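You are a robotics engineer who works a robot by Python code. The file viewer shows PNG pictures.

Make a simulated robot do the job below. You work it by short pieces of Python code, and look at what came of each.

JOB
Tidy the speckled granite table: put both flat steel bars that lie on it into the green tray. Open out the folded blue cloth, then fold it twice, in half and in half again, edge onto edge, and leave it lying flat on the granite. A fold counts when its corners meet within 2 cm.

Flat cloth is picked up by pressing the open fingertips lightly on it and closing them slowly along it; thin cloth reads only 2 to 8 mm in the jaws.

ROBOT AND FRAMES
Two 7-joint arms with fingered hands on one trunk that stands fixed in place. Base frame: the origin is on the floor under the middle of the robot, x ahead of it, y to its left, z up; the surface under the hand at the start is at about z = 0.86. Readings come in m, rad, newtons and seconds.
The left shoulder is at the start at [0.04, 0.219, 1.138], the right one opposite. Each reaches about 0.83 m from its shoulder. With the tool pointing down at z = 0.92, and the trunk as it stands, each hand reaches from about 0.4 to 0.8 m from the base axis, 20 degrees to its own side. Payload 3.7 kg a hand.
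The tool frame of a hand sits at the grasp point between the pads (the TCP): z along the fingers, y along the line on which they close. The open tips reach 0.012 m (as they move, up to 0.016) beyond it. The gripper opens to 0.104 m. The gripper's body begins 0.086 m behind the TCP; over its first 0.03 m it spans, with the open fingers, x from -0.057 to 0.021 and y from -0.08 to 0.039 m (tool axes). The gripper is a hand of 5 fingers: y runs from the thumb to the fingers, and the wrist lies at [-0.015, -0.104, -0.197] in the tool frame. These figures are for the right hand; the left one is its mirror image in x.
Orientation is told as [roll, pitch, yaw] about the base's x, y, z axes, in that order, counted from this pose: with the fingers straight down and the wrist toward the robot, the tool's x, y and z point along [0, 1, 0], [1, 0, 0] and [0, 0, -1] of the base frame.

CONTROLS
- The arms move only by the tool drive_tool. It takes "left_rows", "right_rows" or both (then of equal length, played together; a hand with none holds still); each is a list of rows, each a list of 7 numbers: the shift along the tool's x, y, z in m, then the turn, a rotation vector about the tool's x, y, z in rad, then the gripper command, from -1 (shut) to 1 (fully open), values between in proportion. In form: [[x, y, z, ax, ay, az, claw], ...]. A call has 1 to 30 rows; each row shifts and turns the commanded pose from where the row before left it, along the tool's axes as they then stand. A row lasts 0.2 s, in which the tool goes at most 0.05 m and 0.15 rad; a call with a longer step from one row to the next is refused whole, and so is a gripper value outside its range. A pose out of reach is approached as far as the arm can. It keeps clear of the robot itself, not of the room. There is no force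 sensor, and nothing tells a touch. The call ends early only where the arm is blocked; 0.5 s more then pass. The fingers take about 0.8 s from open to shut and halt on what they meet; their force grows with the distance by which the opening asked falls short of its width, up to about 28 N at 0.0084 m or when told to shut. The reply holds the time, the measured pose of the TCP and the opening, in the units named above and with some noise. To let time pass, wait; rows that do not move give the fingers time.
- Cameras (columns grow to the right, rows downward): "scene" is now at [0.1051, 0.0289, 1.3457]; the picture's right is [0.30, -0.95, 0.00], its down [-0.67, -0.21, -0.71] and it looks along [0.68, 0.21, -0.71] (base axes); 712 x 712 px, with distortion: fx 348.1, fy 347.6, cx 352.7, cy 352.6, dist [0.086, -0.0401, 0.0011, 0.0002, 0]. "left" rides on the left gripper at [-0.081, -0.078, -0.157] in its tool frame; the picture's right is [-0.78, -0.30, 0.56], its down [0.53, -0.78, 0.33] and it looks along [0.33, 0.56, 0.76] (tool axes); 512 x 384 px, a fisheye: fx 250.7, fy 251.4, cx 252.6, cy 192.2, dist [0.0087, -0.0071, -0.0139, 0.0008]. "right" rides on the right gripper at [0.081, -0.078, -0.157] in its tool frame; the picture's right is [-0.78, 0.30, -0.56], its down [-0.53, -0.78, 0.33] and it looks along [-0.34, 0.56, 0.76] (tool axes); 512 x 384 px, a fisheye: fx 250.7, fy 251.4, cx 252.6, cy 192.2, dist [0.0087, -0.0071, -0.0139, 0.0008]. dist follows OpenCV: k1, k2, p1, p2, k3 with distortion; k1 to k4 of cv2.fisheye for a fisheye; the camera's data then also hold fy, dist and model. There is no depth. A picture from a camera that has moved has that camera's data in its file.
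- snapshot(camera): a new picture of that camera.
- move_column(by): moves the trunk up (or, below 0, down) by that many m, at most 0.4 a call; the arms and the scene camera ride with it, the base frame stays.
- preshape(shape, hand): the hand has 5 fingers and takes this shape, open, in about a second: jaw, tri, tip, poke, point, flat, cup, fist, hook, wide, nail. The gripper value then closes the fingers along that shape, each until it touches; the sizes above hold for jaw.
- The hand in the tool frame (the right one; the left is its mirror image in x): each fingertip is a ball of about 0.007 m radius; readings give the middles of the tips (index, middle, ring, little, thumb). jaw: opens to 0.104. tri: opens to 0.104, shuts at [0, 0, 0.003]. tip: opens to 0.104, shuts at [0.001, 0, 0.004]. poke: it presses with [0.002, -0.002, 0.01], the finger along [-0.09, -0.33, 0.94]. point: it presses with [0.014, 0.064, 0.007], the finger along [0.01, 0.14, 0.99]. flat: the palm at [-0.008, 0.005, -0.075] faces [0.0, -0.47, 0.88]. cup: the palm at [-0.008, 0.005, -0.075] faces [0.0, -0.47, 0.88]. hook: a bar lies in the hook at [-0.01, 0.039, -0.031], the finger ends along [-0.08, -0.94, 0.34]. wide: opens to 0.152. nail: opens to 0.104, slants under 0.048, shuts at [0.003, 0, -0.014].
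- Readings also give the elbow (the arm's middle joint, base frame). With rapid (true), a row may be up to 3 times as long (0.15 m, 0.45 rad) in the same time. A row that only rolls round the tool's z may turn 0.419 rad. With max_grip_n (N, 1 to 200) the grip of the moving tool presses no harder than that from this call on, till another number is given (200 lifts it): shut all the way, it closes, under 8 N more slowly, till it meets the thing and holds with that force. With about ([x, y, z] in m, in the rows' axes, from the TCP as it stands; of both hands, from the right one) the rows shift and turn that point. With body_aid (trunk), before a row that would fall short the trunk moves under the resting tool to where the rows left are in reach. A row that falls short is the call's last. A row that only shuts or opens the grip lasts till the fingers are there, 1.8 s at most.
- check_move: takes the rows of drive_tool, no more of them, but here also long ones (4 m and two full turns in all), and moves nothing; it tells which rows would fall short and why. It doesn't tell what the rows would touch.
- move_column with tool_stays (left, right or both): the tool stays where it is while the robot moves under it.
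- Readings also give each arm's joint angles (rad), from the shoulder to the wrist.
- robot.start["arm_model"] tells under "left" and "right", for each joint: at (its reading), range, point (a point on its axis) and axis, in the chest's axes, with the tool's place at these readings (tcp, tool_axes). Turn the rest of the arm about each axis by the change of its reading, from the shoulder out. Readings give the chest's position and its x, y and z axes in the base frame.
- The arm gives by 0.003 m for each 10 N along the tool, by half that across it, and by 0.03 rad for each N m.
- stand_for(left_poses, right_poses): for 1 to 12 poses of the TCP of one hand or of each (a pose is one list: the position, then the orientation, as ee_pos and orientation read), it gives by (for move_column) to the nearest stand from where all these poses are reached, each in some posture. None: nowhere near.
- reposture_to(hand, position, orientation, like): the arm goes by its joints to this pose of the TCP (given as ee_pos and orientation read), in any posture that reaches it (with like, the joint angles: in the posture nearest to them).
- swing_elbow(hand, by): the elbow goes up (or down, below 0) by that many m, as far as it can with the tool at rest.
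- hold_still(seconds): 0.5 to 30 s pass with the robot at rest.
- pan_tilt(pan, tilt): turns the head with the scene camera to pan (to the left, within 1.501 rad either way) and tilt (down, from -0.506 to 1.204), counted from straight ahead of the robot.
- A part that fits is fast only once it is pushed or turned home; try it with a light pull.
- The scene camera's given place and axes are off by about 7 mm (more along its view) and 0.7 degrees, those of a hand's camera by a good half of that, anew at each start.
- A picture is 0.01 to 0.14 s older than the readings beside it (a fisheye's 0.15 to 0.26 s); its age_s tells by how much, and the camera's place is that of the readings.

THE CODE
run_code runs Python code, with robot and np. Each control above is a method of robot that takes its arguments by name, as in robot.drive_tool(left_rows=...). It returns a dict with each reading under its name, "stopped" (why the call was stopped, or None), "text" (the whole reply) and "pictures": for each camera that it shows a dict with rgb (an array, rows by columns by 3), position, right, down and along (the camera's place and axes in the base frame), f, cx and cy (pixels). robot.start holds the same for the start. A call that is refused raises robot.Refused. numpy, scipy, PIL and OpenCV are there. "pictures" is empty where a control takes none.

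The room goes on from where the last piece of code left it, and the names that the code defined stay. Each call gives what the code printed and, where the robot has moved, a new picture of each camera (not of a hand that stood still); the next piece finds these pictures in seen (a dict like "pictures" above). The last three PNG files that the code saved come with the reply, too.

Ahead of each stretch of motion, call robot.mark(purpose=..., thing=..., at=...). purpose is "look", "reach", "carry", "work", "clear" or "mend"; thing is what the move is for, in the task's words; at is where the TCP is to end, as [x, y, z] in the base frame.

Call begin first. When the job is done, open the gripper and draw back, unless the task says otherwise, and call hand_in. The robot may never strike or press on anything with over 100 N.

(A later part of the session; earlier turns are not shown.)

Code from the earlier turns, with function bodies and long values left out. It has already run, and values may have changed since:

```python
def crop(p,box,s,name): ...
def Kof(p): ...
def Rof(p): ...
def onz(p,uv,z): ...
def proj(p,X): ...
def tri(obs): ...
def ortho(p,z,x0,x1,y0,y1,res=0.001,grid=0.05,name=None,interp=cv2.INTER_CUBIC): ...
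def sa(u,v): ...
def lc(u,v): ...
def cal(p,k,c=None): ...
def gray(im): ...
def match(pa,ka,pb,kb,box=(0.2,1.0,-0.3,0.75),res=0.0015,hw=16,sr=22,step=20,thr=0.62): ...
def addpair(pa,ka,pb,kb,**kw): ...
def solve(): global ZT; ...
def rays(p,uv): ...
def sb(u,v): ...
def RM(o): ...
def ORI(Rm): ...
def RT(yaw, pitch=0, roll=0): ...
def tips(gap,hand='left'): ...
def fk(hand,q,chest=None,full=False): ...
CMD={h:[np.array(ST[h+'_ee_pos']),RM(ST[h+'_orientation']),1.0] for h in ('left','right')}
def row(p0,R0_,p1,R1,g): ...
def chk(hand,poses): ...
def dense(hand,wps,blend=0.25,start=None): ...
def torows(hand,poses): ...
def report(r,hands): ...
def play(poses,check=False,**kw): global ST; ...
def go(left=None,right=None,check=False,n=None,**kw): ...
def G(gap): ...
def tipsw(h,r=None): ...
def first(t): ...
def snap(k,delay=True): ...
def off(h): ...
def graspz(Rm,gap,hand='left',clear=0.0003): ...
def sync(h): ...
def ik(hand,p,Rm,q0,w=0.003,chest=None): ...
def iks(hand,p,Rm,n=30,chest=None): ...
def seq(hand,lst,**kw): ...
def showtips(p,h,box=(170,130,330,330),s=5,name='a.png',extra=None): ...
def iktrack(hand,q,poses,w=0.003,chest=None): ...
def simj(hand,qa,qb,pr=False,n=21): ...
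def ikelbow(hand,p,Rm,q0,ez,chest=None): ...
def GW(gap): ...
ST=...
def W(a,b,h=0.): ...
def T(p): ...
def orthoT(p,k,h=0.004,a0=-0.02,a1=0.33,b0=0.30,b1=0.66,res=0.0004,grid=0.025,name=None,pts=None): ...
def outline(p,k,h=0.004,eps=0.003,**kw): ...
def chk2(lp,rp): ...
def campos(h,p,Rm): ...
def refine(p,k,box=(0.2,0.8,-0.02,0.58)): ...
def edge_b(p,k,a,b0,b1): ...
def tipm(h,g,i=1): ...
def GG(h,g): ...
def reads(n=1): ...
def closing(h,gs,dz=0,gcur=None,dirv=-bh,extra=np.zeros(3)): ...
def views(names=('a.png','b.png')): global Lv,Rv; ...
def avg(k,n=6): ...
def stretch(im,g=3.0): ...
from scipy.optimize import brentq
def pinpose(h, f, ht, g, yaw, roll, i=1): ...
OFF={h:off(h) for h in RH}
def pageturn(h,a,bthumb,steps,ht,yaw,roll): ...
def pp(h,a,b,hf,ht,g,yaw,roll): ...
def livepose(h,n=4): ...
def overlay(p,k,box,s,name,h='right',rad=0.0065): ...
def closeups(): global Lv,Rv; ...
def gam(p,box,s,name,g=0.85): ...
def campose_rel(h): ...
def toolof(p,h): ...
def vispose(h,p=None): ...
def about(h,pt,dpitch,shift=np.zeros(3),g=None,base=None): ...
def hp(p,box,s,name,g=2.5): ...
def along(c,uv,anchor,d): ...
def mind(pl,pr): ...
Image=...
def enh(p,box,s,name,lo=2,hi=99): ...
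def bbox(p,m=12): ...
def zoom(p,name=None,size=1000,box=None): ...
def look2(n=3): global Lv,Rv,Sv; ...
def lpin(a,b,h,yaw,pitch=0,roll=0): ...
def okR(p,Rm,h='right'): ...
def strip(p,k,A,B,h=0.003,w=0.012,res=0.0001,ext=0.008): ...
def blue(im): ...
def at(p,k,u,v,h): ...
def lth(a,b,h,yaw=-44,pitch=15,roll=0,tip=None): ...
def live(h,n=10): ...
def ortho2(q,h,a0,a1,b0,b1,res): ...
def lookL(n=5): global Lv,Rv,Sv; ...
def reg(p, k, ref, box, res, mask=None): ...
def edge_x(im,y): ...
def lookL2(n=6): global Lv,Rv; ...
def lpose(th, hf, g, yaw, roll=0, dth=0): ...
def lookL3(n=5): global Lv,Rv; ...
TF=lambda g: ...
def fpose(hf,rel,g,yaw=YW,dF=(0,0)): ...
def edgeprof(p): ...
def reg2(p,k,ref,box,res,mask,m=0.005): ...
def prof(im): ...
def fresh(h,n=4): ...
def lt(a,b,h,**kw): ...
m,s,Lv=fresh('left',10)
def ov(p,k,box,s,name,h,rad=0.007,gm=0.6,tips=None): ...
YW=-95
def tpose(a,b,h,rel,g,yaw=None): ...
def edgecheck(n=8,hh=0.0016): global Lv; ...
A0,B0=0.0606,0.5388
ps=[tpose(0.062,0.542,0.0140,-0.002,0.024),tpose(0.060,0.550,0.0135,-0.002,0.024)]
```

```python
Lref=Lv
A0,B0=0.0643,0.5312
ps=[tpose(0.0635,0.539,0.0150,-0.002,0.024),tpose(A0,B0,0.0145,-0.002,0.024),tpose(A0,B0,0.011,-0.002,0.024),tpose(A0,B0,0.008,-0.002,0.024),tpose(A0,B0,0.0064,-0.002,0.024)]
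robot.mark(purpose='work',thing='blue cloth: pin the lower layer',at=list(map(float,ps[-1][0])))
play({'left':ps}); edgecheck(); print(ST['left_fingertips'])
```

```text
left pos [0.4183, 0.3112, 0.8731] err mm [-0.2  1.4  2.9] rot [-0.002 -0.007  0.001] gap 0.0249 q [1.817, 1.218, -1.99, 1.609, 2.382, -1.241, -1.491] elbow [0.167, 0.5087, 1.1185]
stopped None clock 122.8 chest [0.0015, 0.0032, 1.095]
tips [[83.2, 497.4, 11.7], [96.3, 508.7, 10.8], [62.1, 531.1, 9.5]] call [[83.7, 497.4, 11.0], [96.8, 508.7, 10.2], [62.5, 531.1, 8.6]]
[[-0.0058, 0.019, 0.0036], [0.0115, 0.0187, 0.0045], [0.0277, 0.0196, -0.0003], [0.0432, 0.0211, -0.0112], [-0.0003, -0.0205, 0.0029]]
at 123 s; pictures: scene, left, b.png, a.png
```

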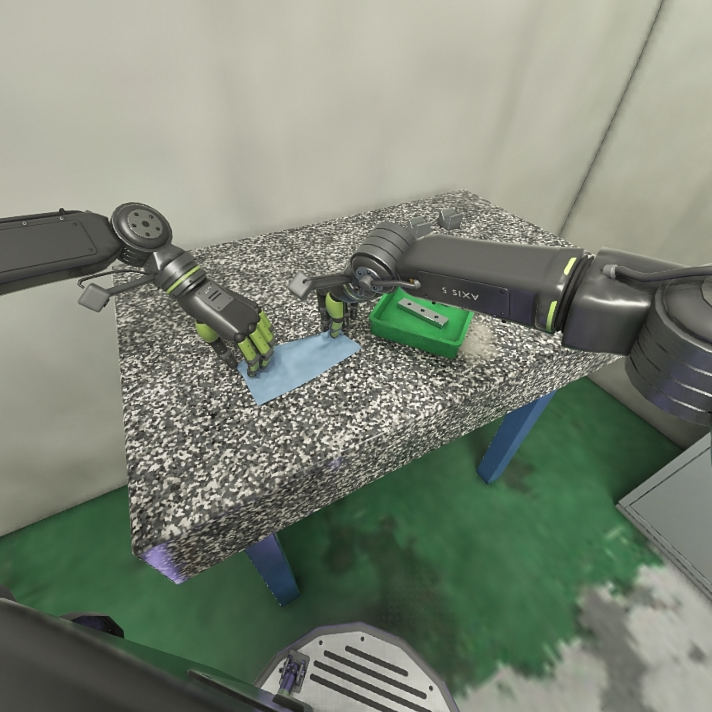

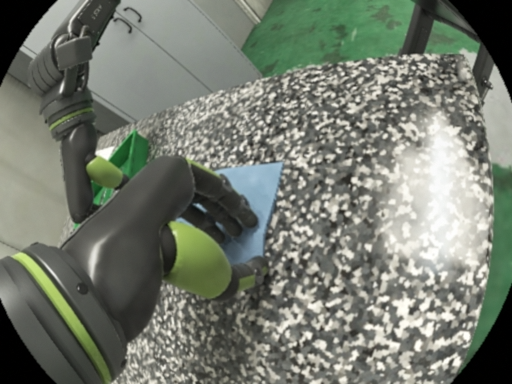

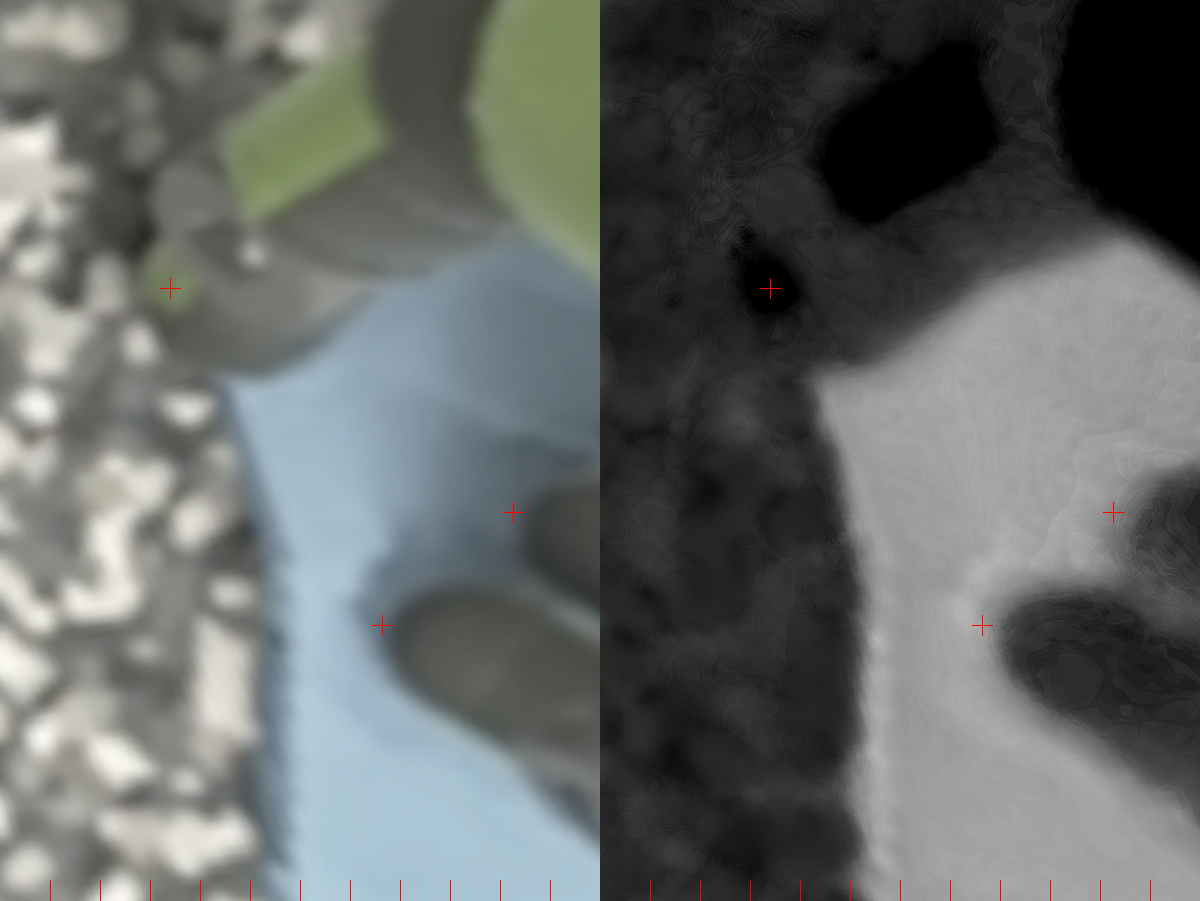

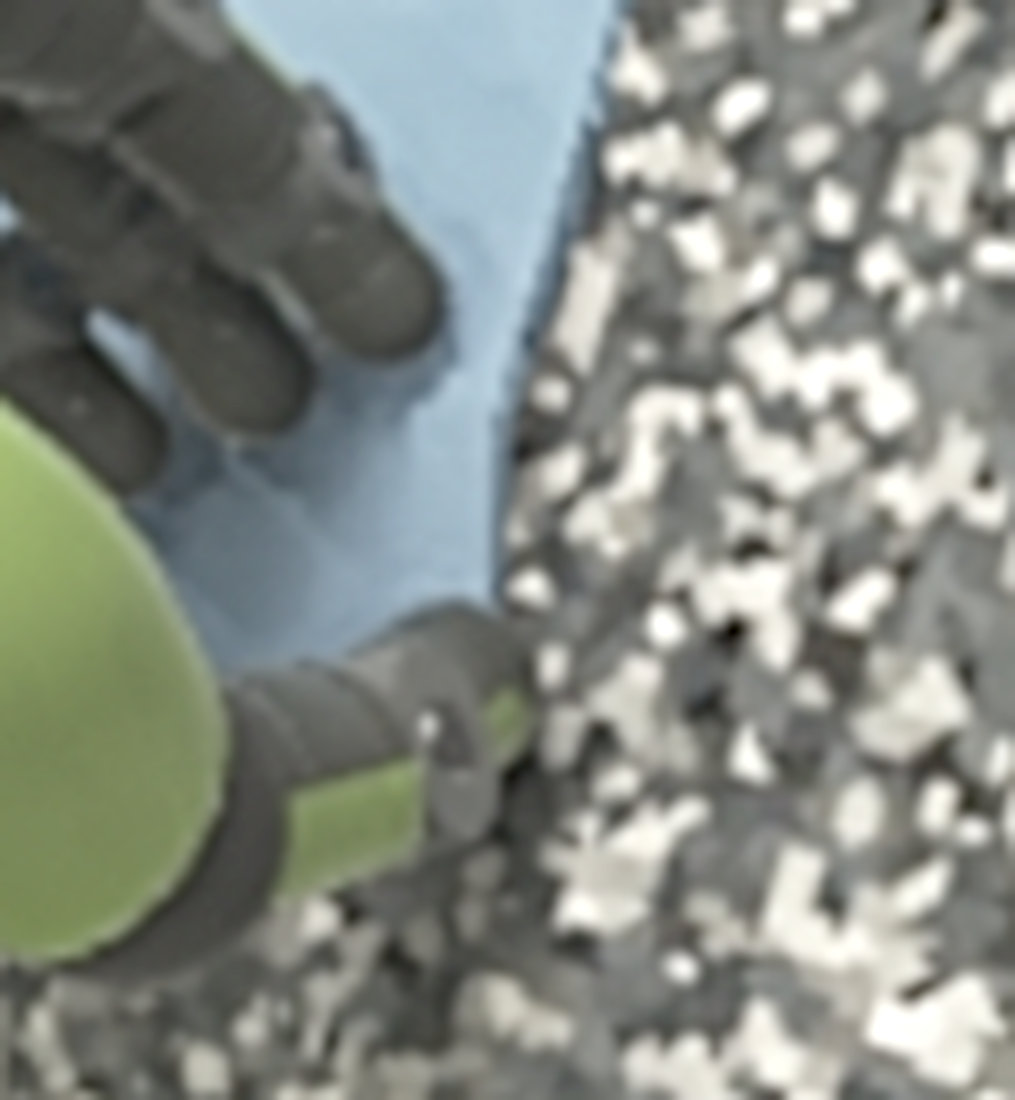

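```python
BOX=(0.035,0.11,0.465,0.56); RES=0.00017
REF,_=reg(Lv,'left',None,BOX,RES); ims=[REF]
robot.mark(purpose='work',thing='blue cloth: drag the upper layer off the lower',at=list(map(float,tpose(A0,B0,0.006,-0.001,0.036)[0])))
def step(g_,rel_,h_=0.0058):
    global Lv
    play({'left':[tpose(A0,B0,h_,rel_,g_)]}); m,s,Lv=fresh('left',6); print(np.round(m[[0,1,4]],1).tolist(),np.round(T(tipsw('left'))[[0,1,4],2]*1000,1))
    ims.append(reg2(Lv,'left',REF,BOX,RES,(100,480,10,130)))
    Image.fromarray(np.clip(255*(np.hstack(ims[-3:])/255.)**0.7,0,255).astype(np.uint8)).save('b.png')
    im=zoom(Lv,None,1100,(205,165,325,315)); Image.fromarray(np.clip(255*(im/255.)**0.7,0,255).astype(np.uint8)).save('a.png')
step(0.028,-0.0016); step(0.032,-0.0012)
```

```text
left pos [0.4193, 0.3081, 0.8735] err mm [1.  0.3 4.1] rot [ 0.005 -0.001  0.   ] gap 0.0264 q [1.824, 1.208, -1.991, 1.616, 2.363, -1.237, -1.468] elbow [0.1678, 0.5087, 1.1174]
stopped None clock 123.5 chest [0.0012, 0.0027, 1.0949]
[[87.7, 493.4, 10.2], [100.2, 505.2, 10.9], [64.0, 530.8, 9.9]] [ 9.9 10.6  9.7]
left pos [0.4184, 0.3073, 0.8732] err mm [0.3 1.6 4. ] rot [ 0.005 -0.006  0.   ] gap 0.0337 q [1.827, 1.208, -1.993, 1.632, 2.346, -1.225, -1.452] elbow [0.1648, 0.5096, 1.1199]
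stopped None clock 124.2 chest [0.0013, 0.0027, 1.0949]
[[89.1, 491.0, 9.3], [102.6, 502.1, 8.9], [62.8, 531.3, 8.6]] [10.7 10.4 10.2]
at 124 s; pictures: scene, left, b.png, a.png
```

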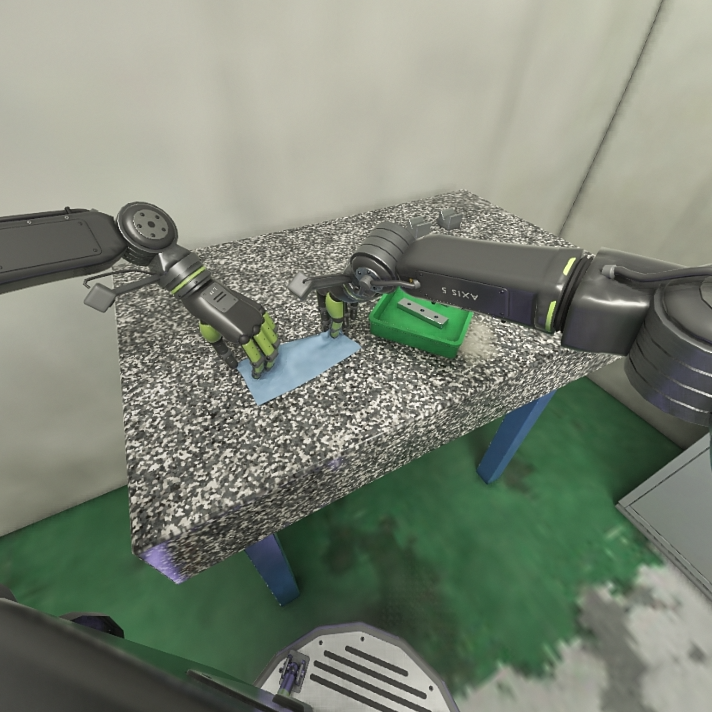

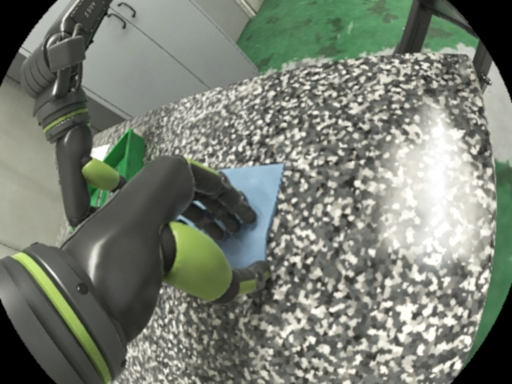

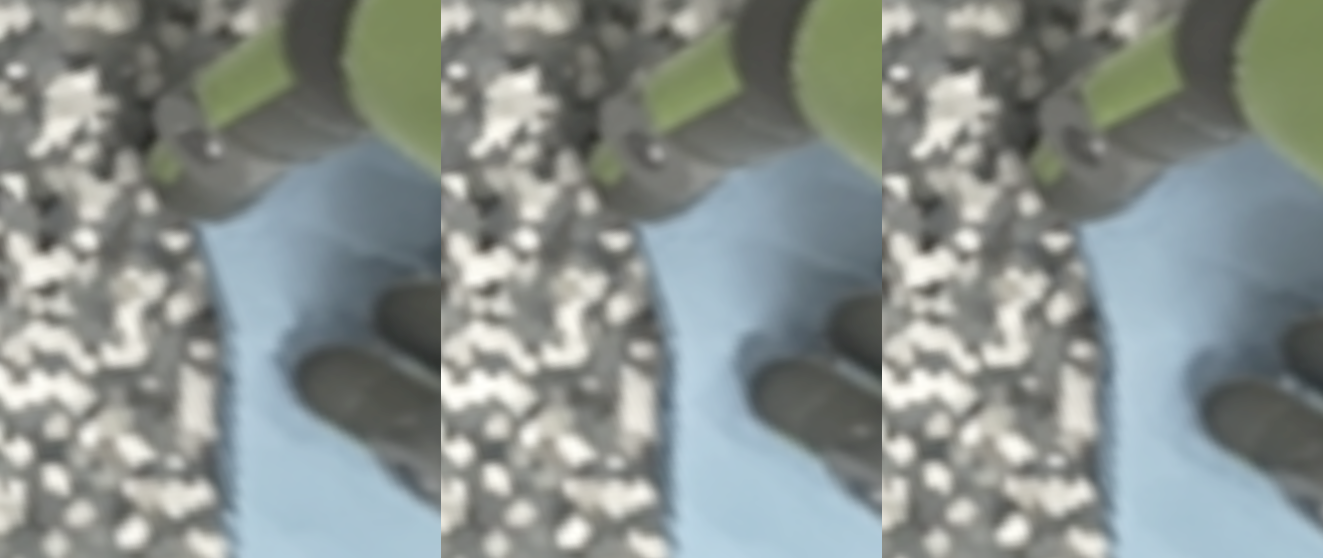

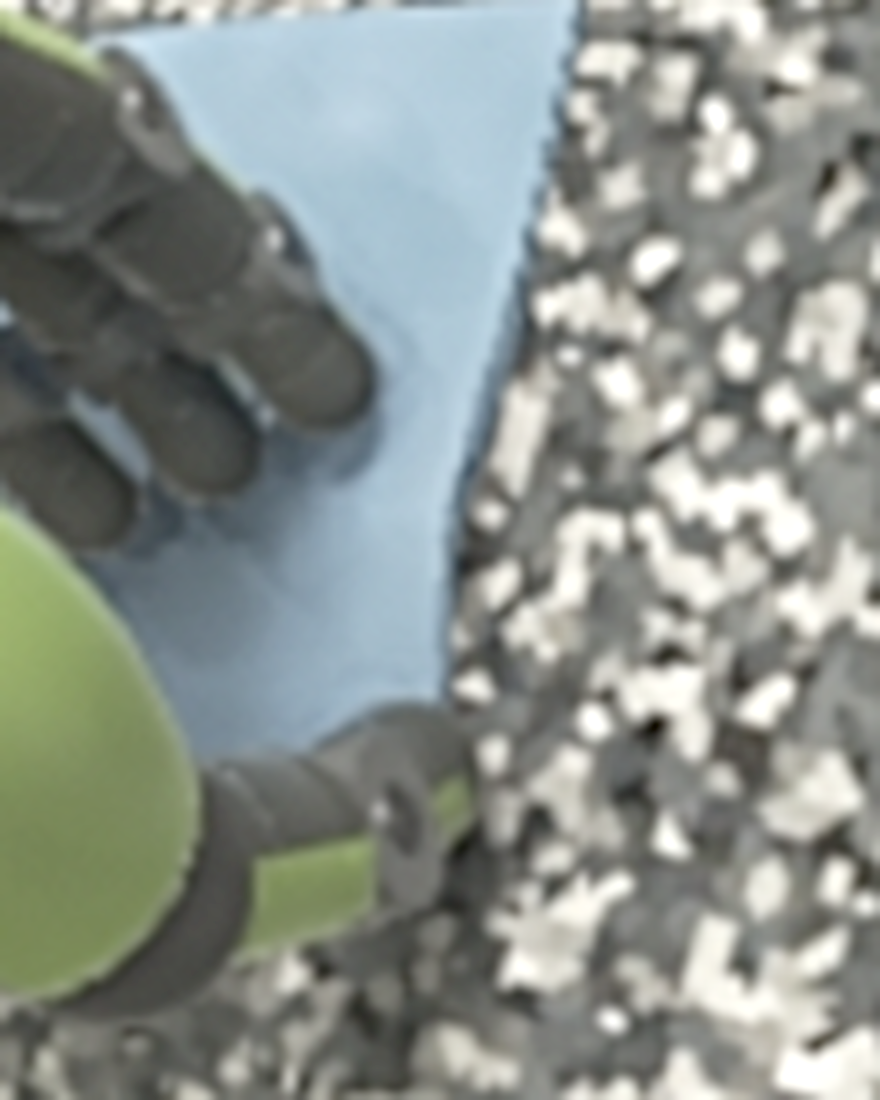

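```python
step(0.036,-0.0006); step(0.040,0.0000)
```

```text
left pos [0.4183, 0.3054, 0.8726] err mm [0.3 1.7 3.7] rot [ 0.002 -0.     0.002] gap 0.0362 q [1.833, 1.201, -1.995, 1.641, 2.332, -1.222, -1.429] elbow [0.1661, 0.5084, 1.121]
stopped None clock 124.7 chest [0.0027, 0.0019, 1.095]
[[92.6, 488.8, 9.3], [106.1, 500.0, 9.1], [63.5, 532.9, 8.9]] [9.8 9.7 9.3]
left pos [0.4173, 0.3018, 0.8728] err mm [-0.5  0.2  4.2] rot [-0.    -0.009  0.004] gap 0.0418 q [1.836, 1.201, -1.997, 1.656, 2.316, -1.21, -1.417] elbow [0.1667, 0.5103, 1.1217]
stopped None clock 125.4 chest [0.0028, 0.0021, 1.095]
[[93.6, 485.8, 7.8], [106.3, 496.9, 8.1], [61.7, 533.8, 7.0]] [9.2 9.6 8.4]
at 125 s; pictures: scene, left, b.png, a.png
```

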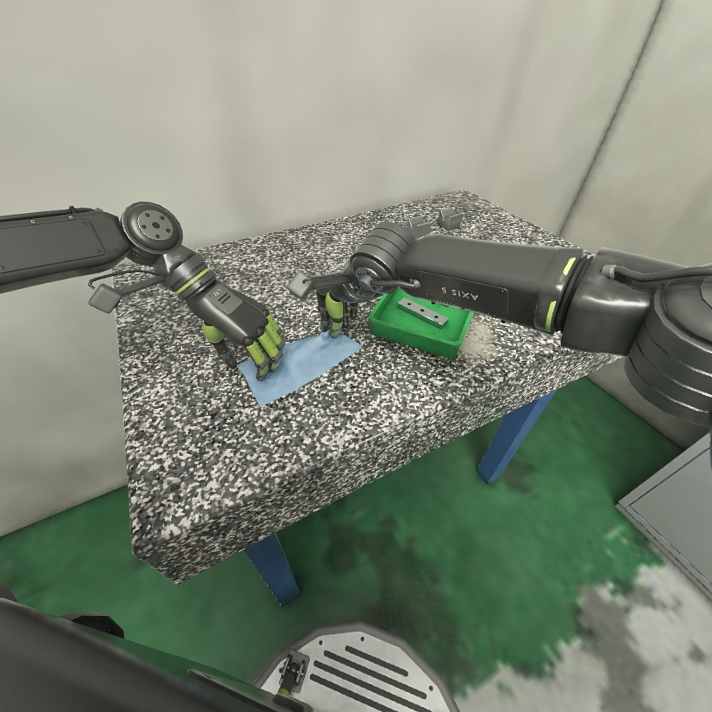

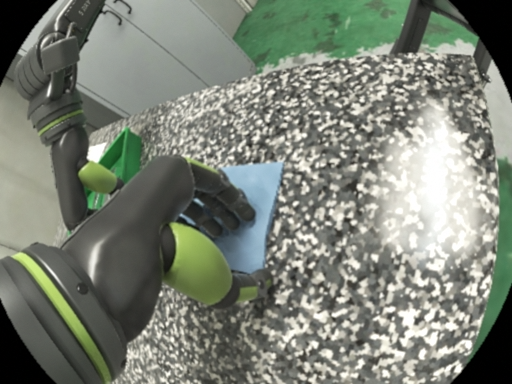

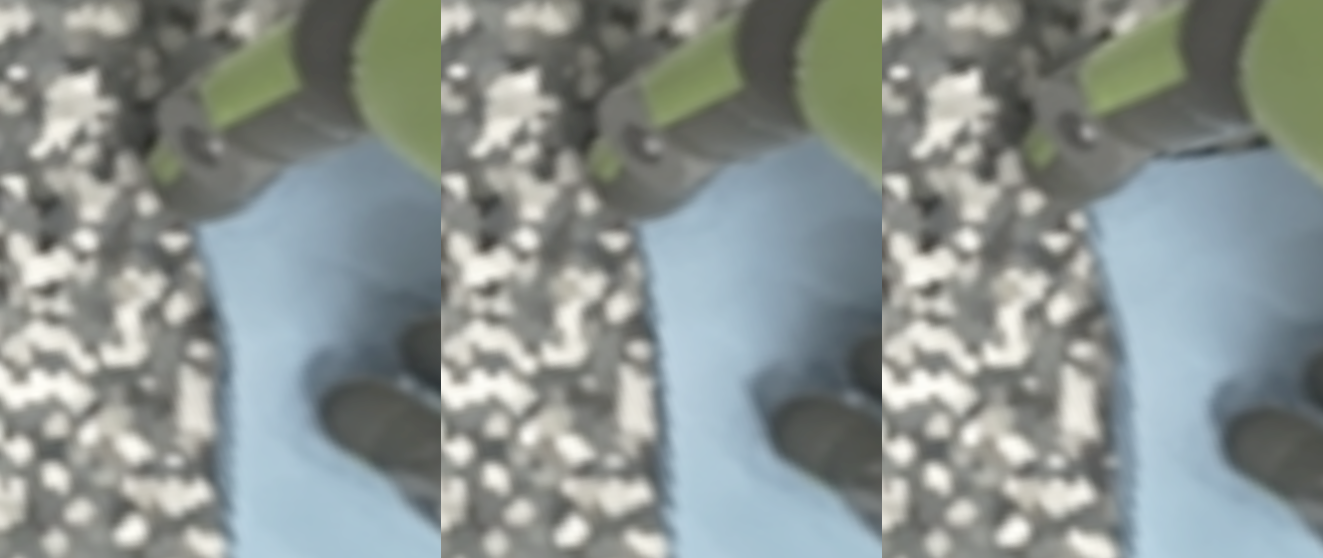

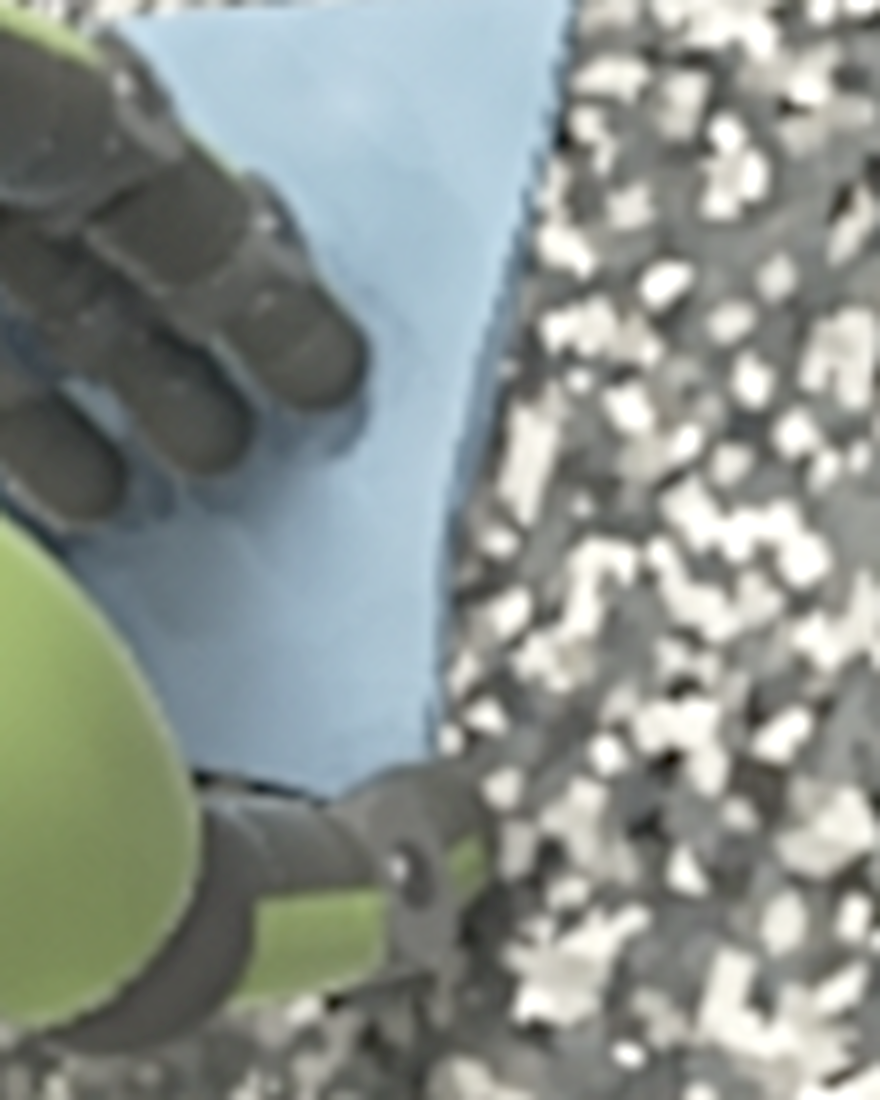

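```python
F=T(CMD['left'][0]+OFF['left']+CMD['left'][1]@TF(0.040)); print(F)
def fpose(hf,rel,g,dF=(0,0)):
    tt=np.array([0.0,-0.0075-g/2,0.0031]); tf=TF(g)
    pt=brentq(lambda p:(RT(YW,p,0)@(tt-tf))[2]-rel,-60,60); Rm=RT(YW,pt,0)
    return (W(F[0]+dF[0],F[1]+dF[1],hf)-Rm@tf-OFF['left'],Rm,GW(g))
def fstep(lst,**kw):
    global Lv
    play({'left':[fpose(*x) for x in lst]},**kw); m,s,Lv=fresh('left',6); print(np.round(m[[0,1,4]],1).tolist(),np.round(T(tipsw('left'))[[0,1,4],2]*1000,1))
    ims.append(reg2(Lv,'left',REF,BOX,RES,(100,480,10,130)))
    Image.fromarray(np.clip(255*(np.hstack(ims[-3:])/255.)**0.7,0,255).astype(np.uint8)).save('b.png')
    im=zoom(Lv,None,1100,(205,175,325,315)); Image.fromarray(np.clip(255*(im/255.)**0.7,0,255).astype(np.uint8)).save('a.png')
    zoom(avg('scene',4),'c.png',1000,(200,330,290,420))
robot.mark(purpose='work',thing='blue cloth: turn up the upper corner',at=list(map(float,fpose(0.0068,0.006,0.032)[0])))
fstep([(0.0066,0.0025,0.036),(0.0068,0.006,0.032)],max_grip_n=3)
```

```text
[0.1018 0.4912 0.0058]
left pos [0.4179, 0.2988, 0.8751] err mm [0.5 1.8 2.5] rot [ 0.    -0.005 -0.002] gap 0.0291 q [1.885, 1.168, -2.011, 1.724, 2.187, -1.206, -1.278] elbow [0.1775, 0.5072, 1.131]
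stopped None clock 126.5 chest [0.0031, 0.0022, 1.095]
[[94.0, 485.9, 8.1], [108.2, 495.6, 9.0], [71.2, 523.5, 14.1]] [ 8.7  9.7 14.8]
at 126 s; pictures: scene, left, b.png, a.png, c.png
```

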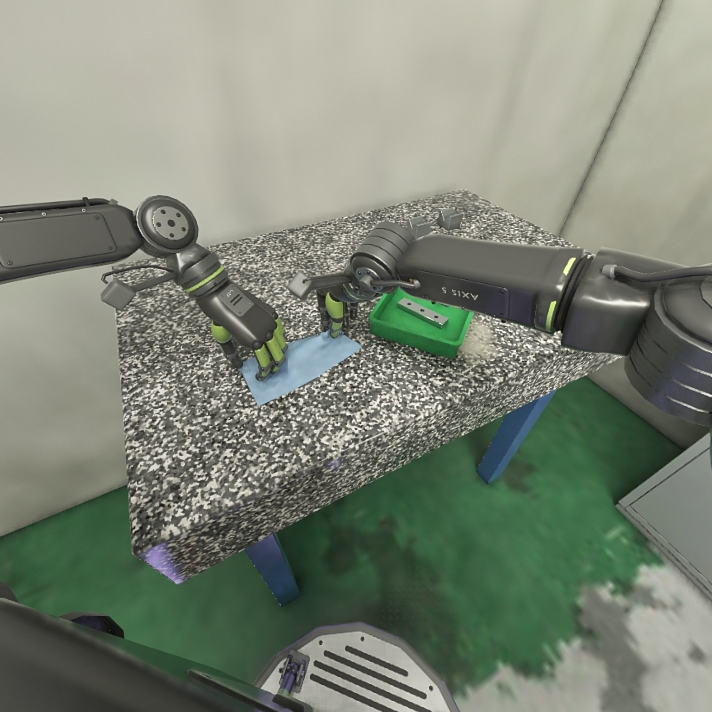

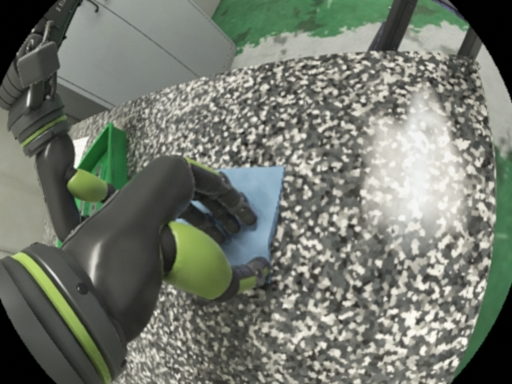

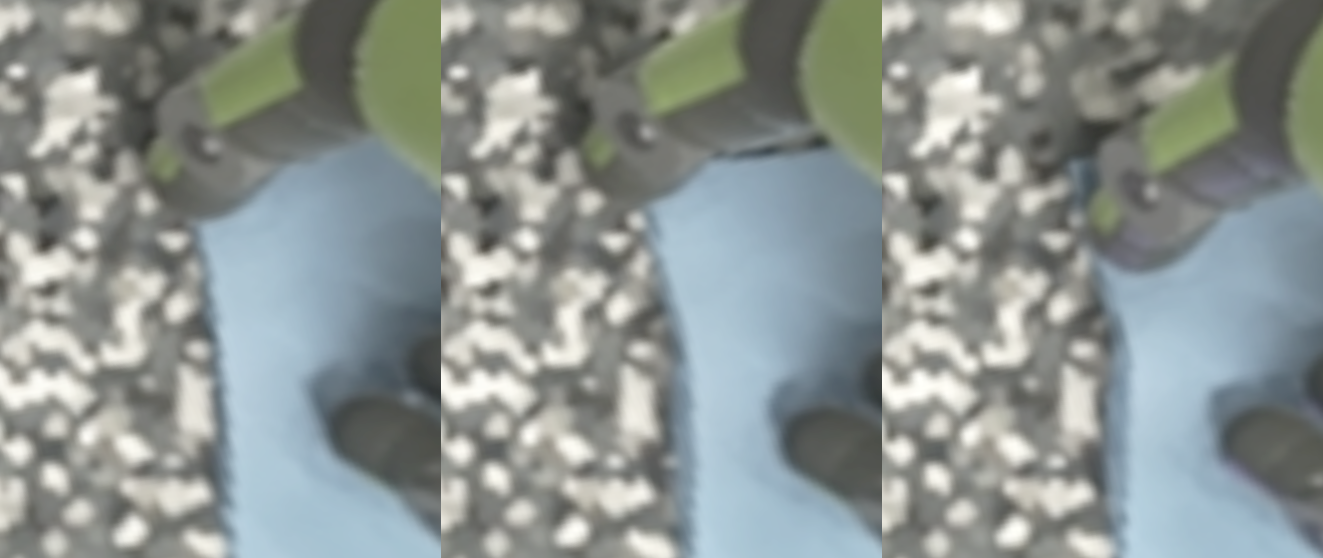

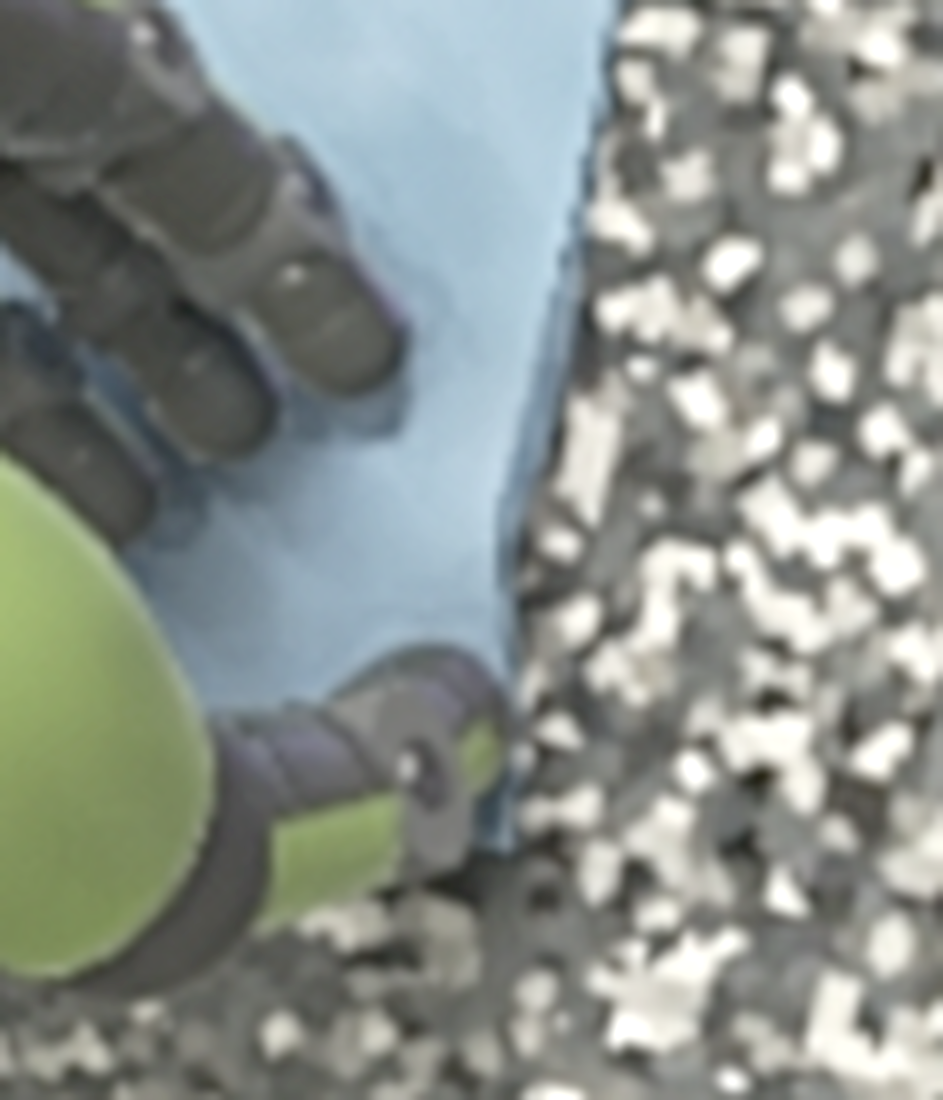

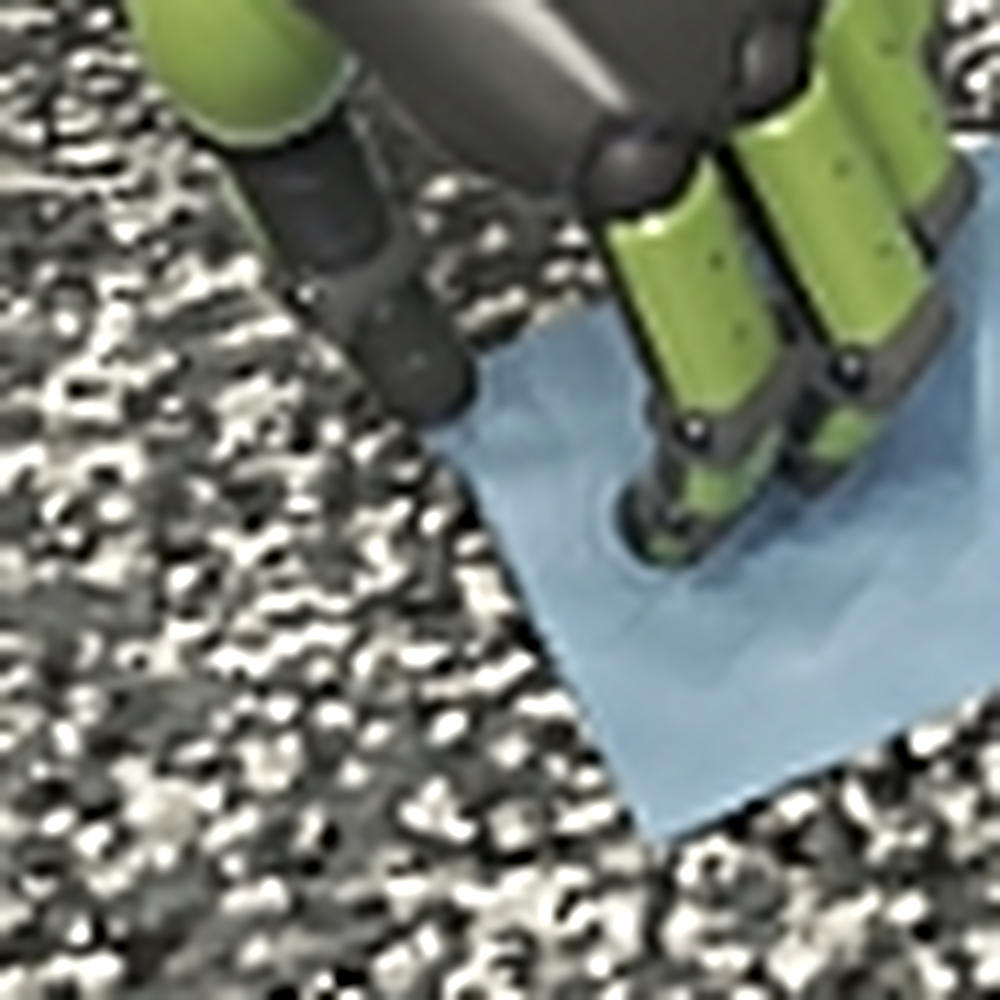

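```python
YP=dict(yaw=-82,pitch=18); GAP=0.032; TT=np.array([0.0,-0.0075-GAP/2,0.003])
def lt(a,b,h,**kw): return (*lth(a,b,h,tip=TT,**{**YP,**kw}),GW(GAP))
ps=[fpose(0.012,0.005,0.032),lt(0.066,0.526,0.018,yaw=-92,pitch=0),lt(0.058,0.528,0.017,yaw=-88,pitch=6),lt(0.053,0.529,0.015,yaw=-85,pitch=12),lt(0.051,0.529,0.011),lt(0.051,0.529,0.008),lt(0.051,0.529,0.0062)]
play({'left':ps},check=True)
robot.mark(purpose='mend',thing='blue cloth: hook the upper layer at its corner',at=list(map(float,ps[-1][0])))
play({'left':ps}); edgecheck()
```

```text
7 rows: every row is in reach
left fingertips at the last pose, as now bent (base frame): [[0.409, 0.294, 0.879], [0.426, 0.296, 0.88], [0.442, 0.301, 0.883], [0.456, 0.305, 0.895], [0.409, 0.337, 0.867]]
left pos [0.4129, 0.3184, 0.8786] err mm [0.7 2.8 3.1] rot [-0.001 -0.003 -0.004] gap 0.0338 q [1.707, 1.368, -1.92, 1.621, 2.58, -1.134, -1.538] elbow [0.1202, 0.5239, 1.1]
stopped None clock 128.3 chest [0.0006, 0.004, 1.0947]
tips [[82.5, 497.2, 21.9], [93.3, 510.1, 22.2], [49.9, 527.6, 9.3]] call [[81.9, 498.8, 22.0], [92.6, 511.7, 22.3], [49.2, 529.2, 9.2]]
at 128 s; pictures: scene, left, b.png, a.png
```

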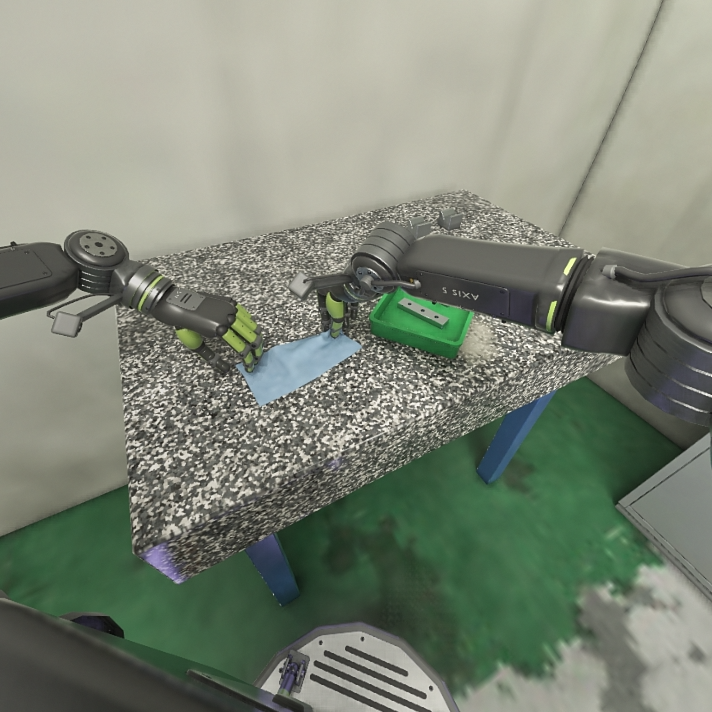

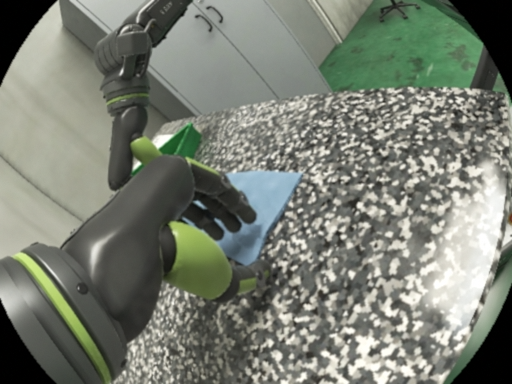

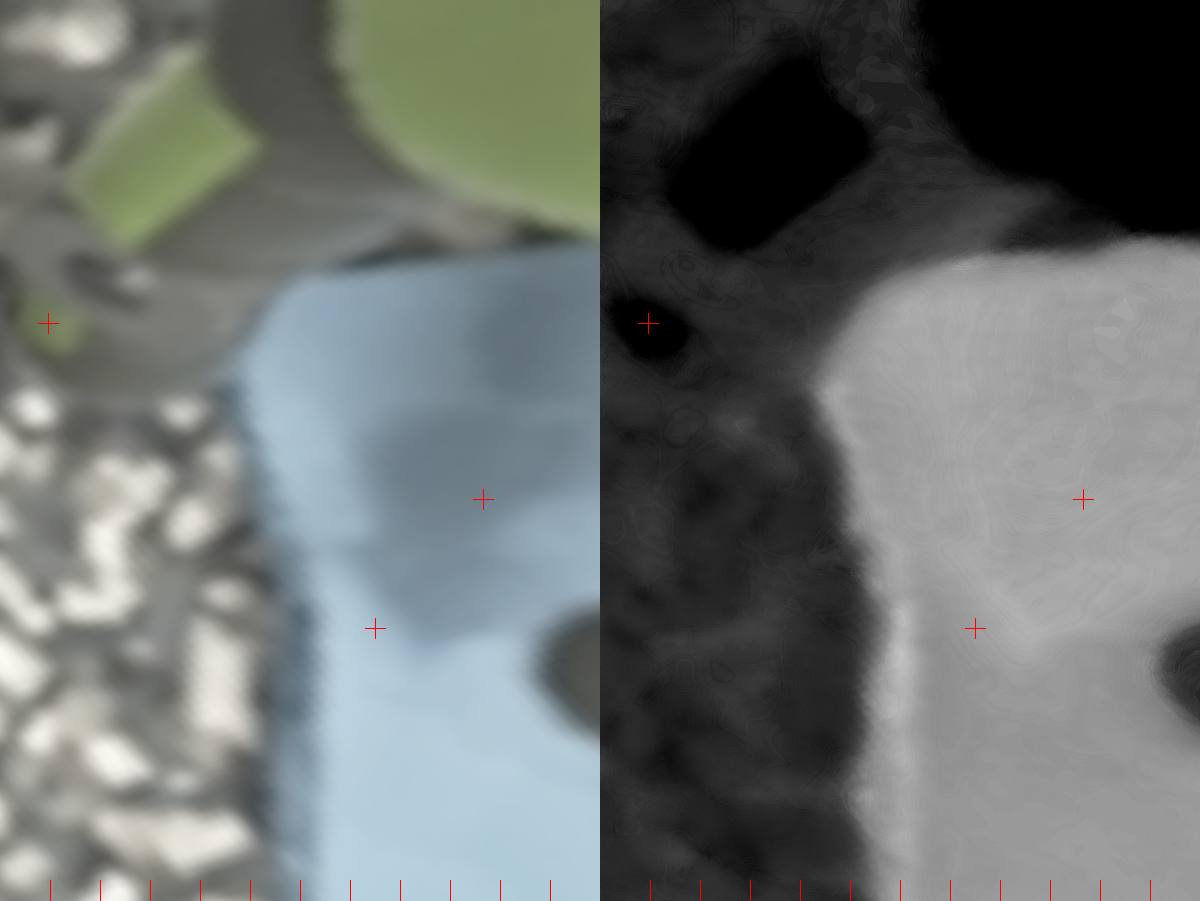

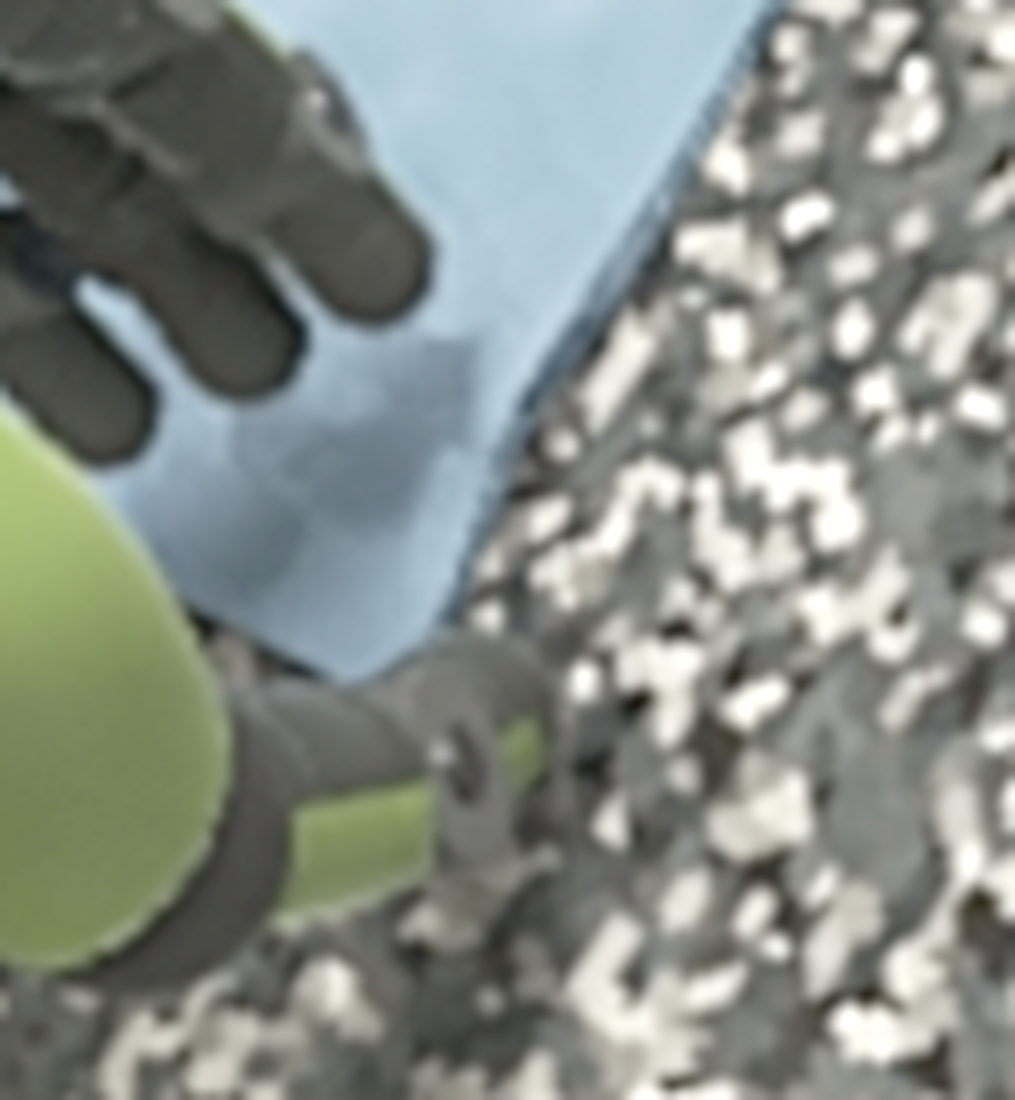

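```python
import time
from PIL import Image
print({k:(np.round(T(v[0]),4), round(v[2],3)) for k,v in CMD.items()})
ps=robot.snapshot(camera='scene')['pictures']['scene']
pl=robot.snapshot(camera='left')['pictures']['left']
pr=robot.snapshot(camera='right')['pictures']['right']
Image.fromarray(ps['rgb']).resize((1068,1068),Image.LANCZOS).save('s.png')
Image.fromarray(pl['rgb']).resize((1024,768),Image.LANCZOS).save('l.png')
Image.fromarray(pr['rgb']).resize((1024,768),Image.LANCZOS).save('r.png')
```

```text
{'left': (array([0.0683, 0.5146, 0.0155]), -0.579), 'right': (array([0.2382, 0.5245, 0.02  ]), -1.0)}
at 128 s; pictures: s.png, l.png, r.png
```

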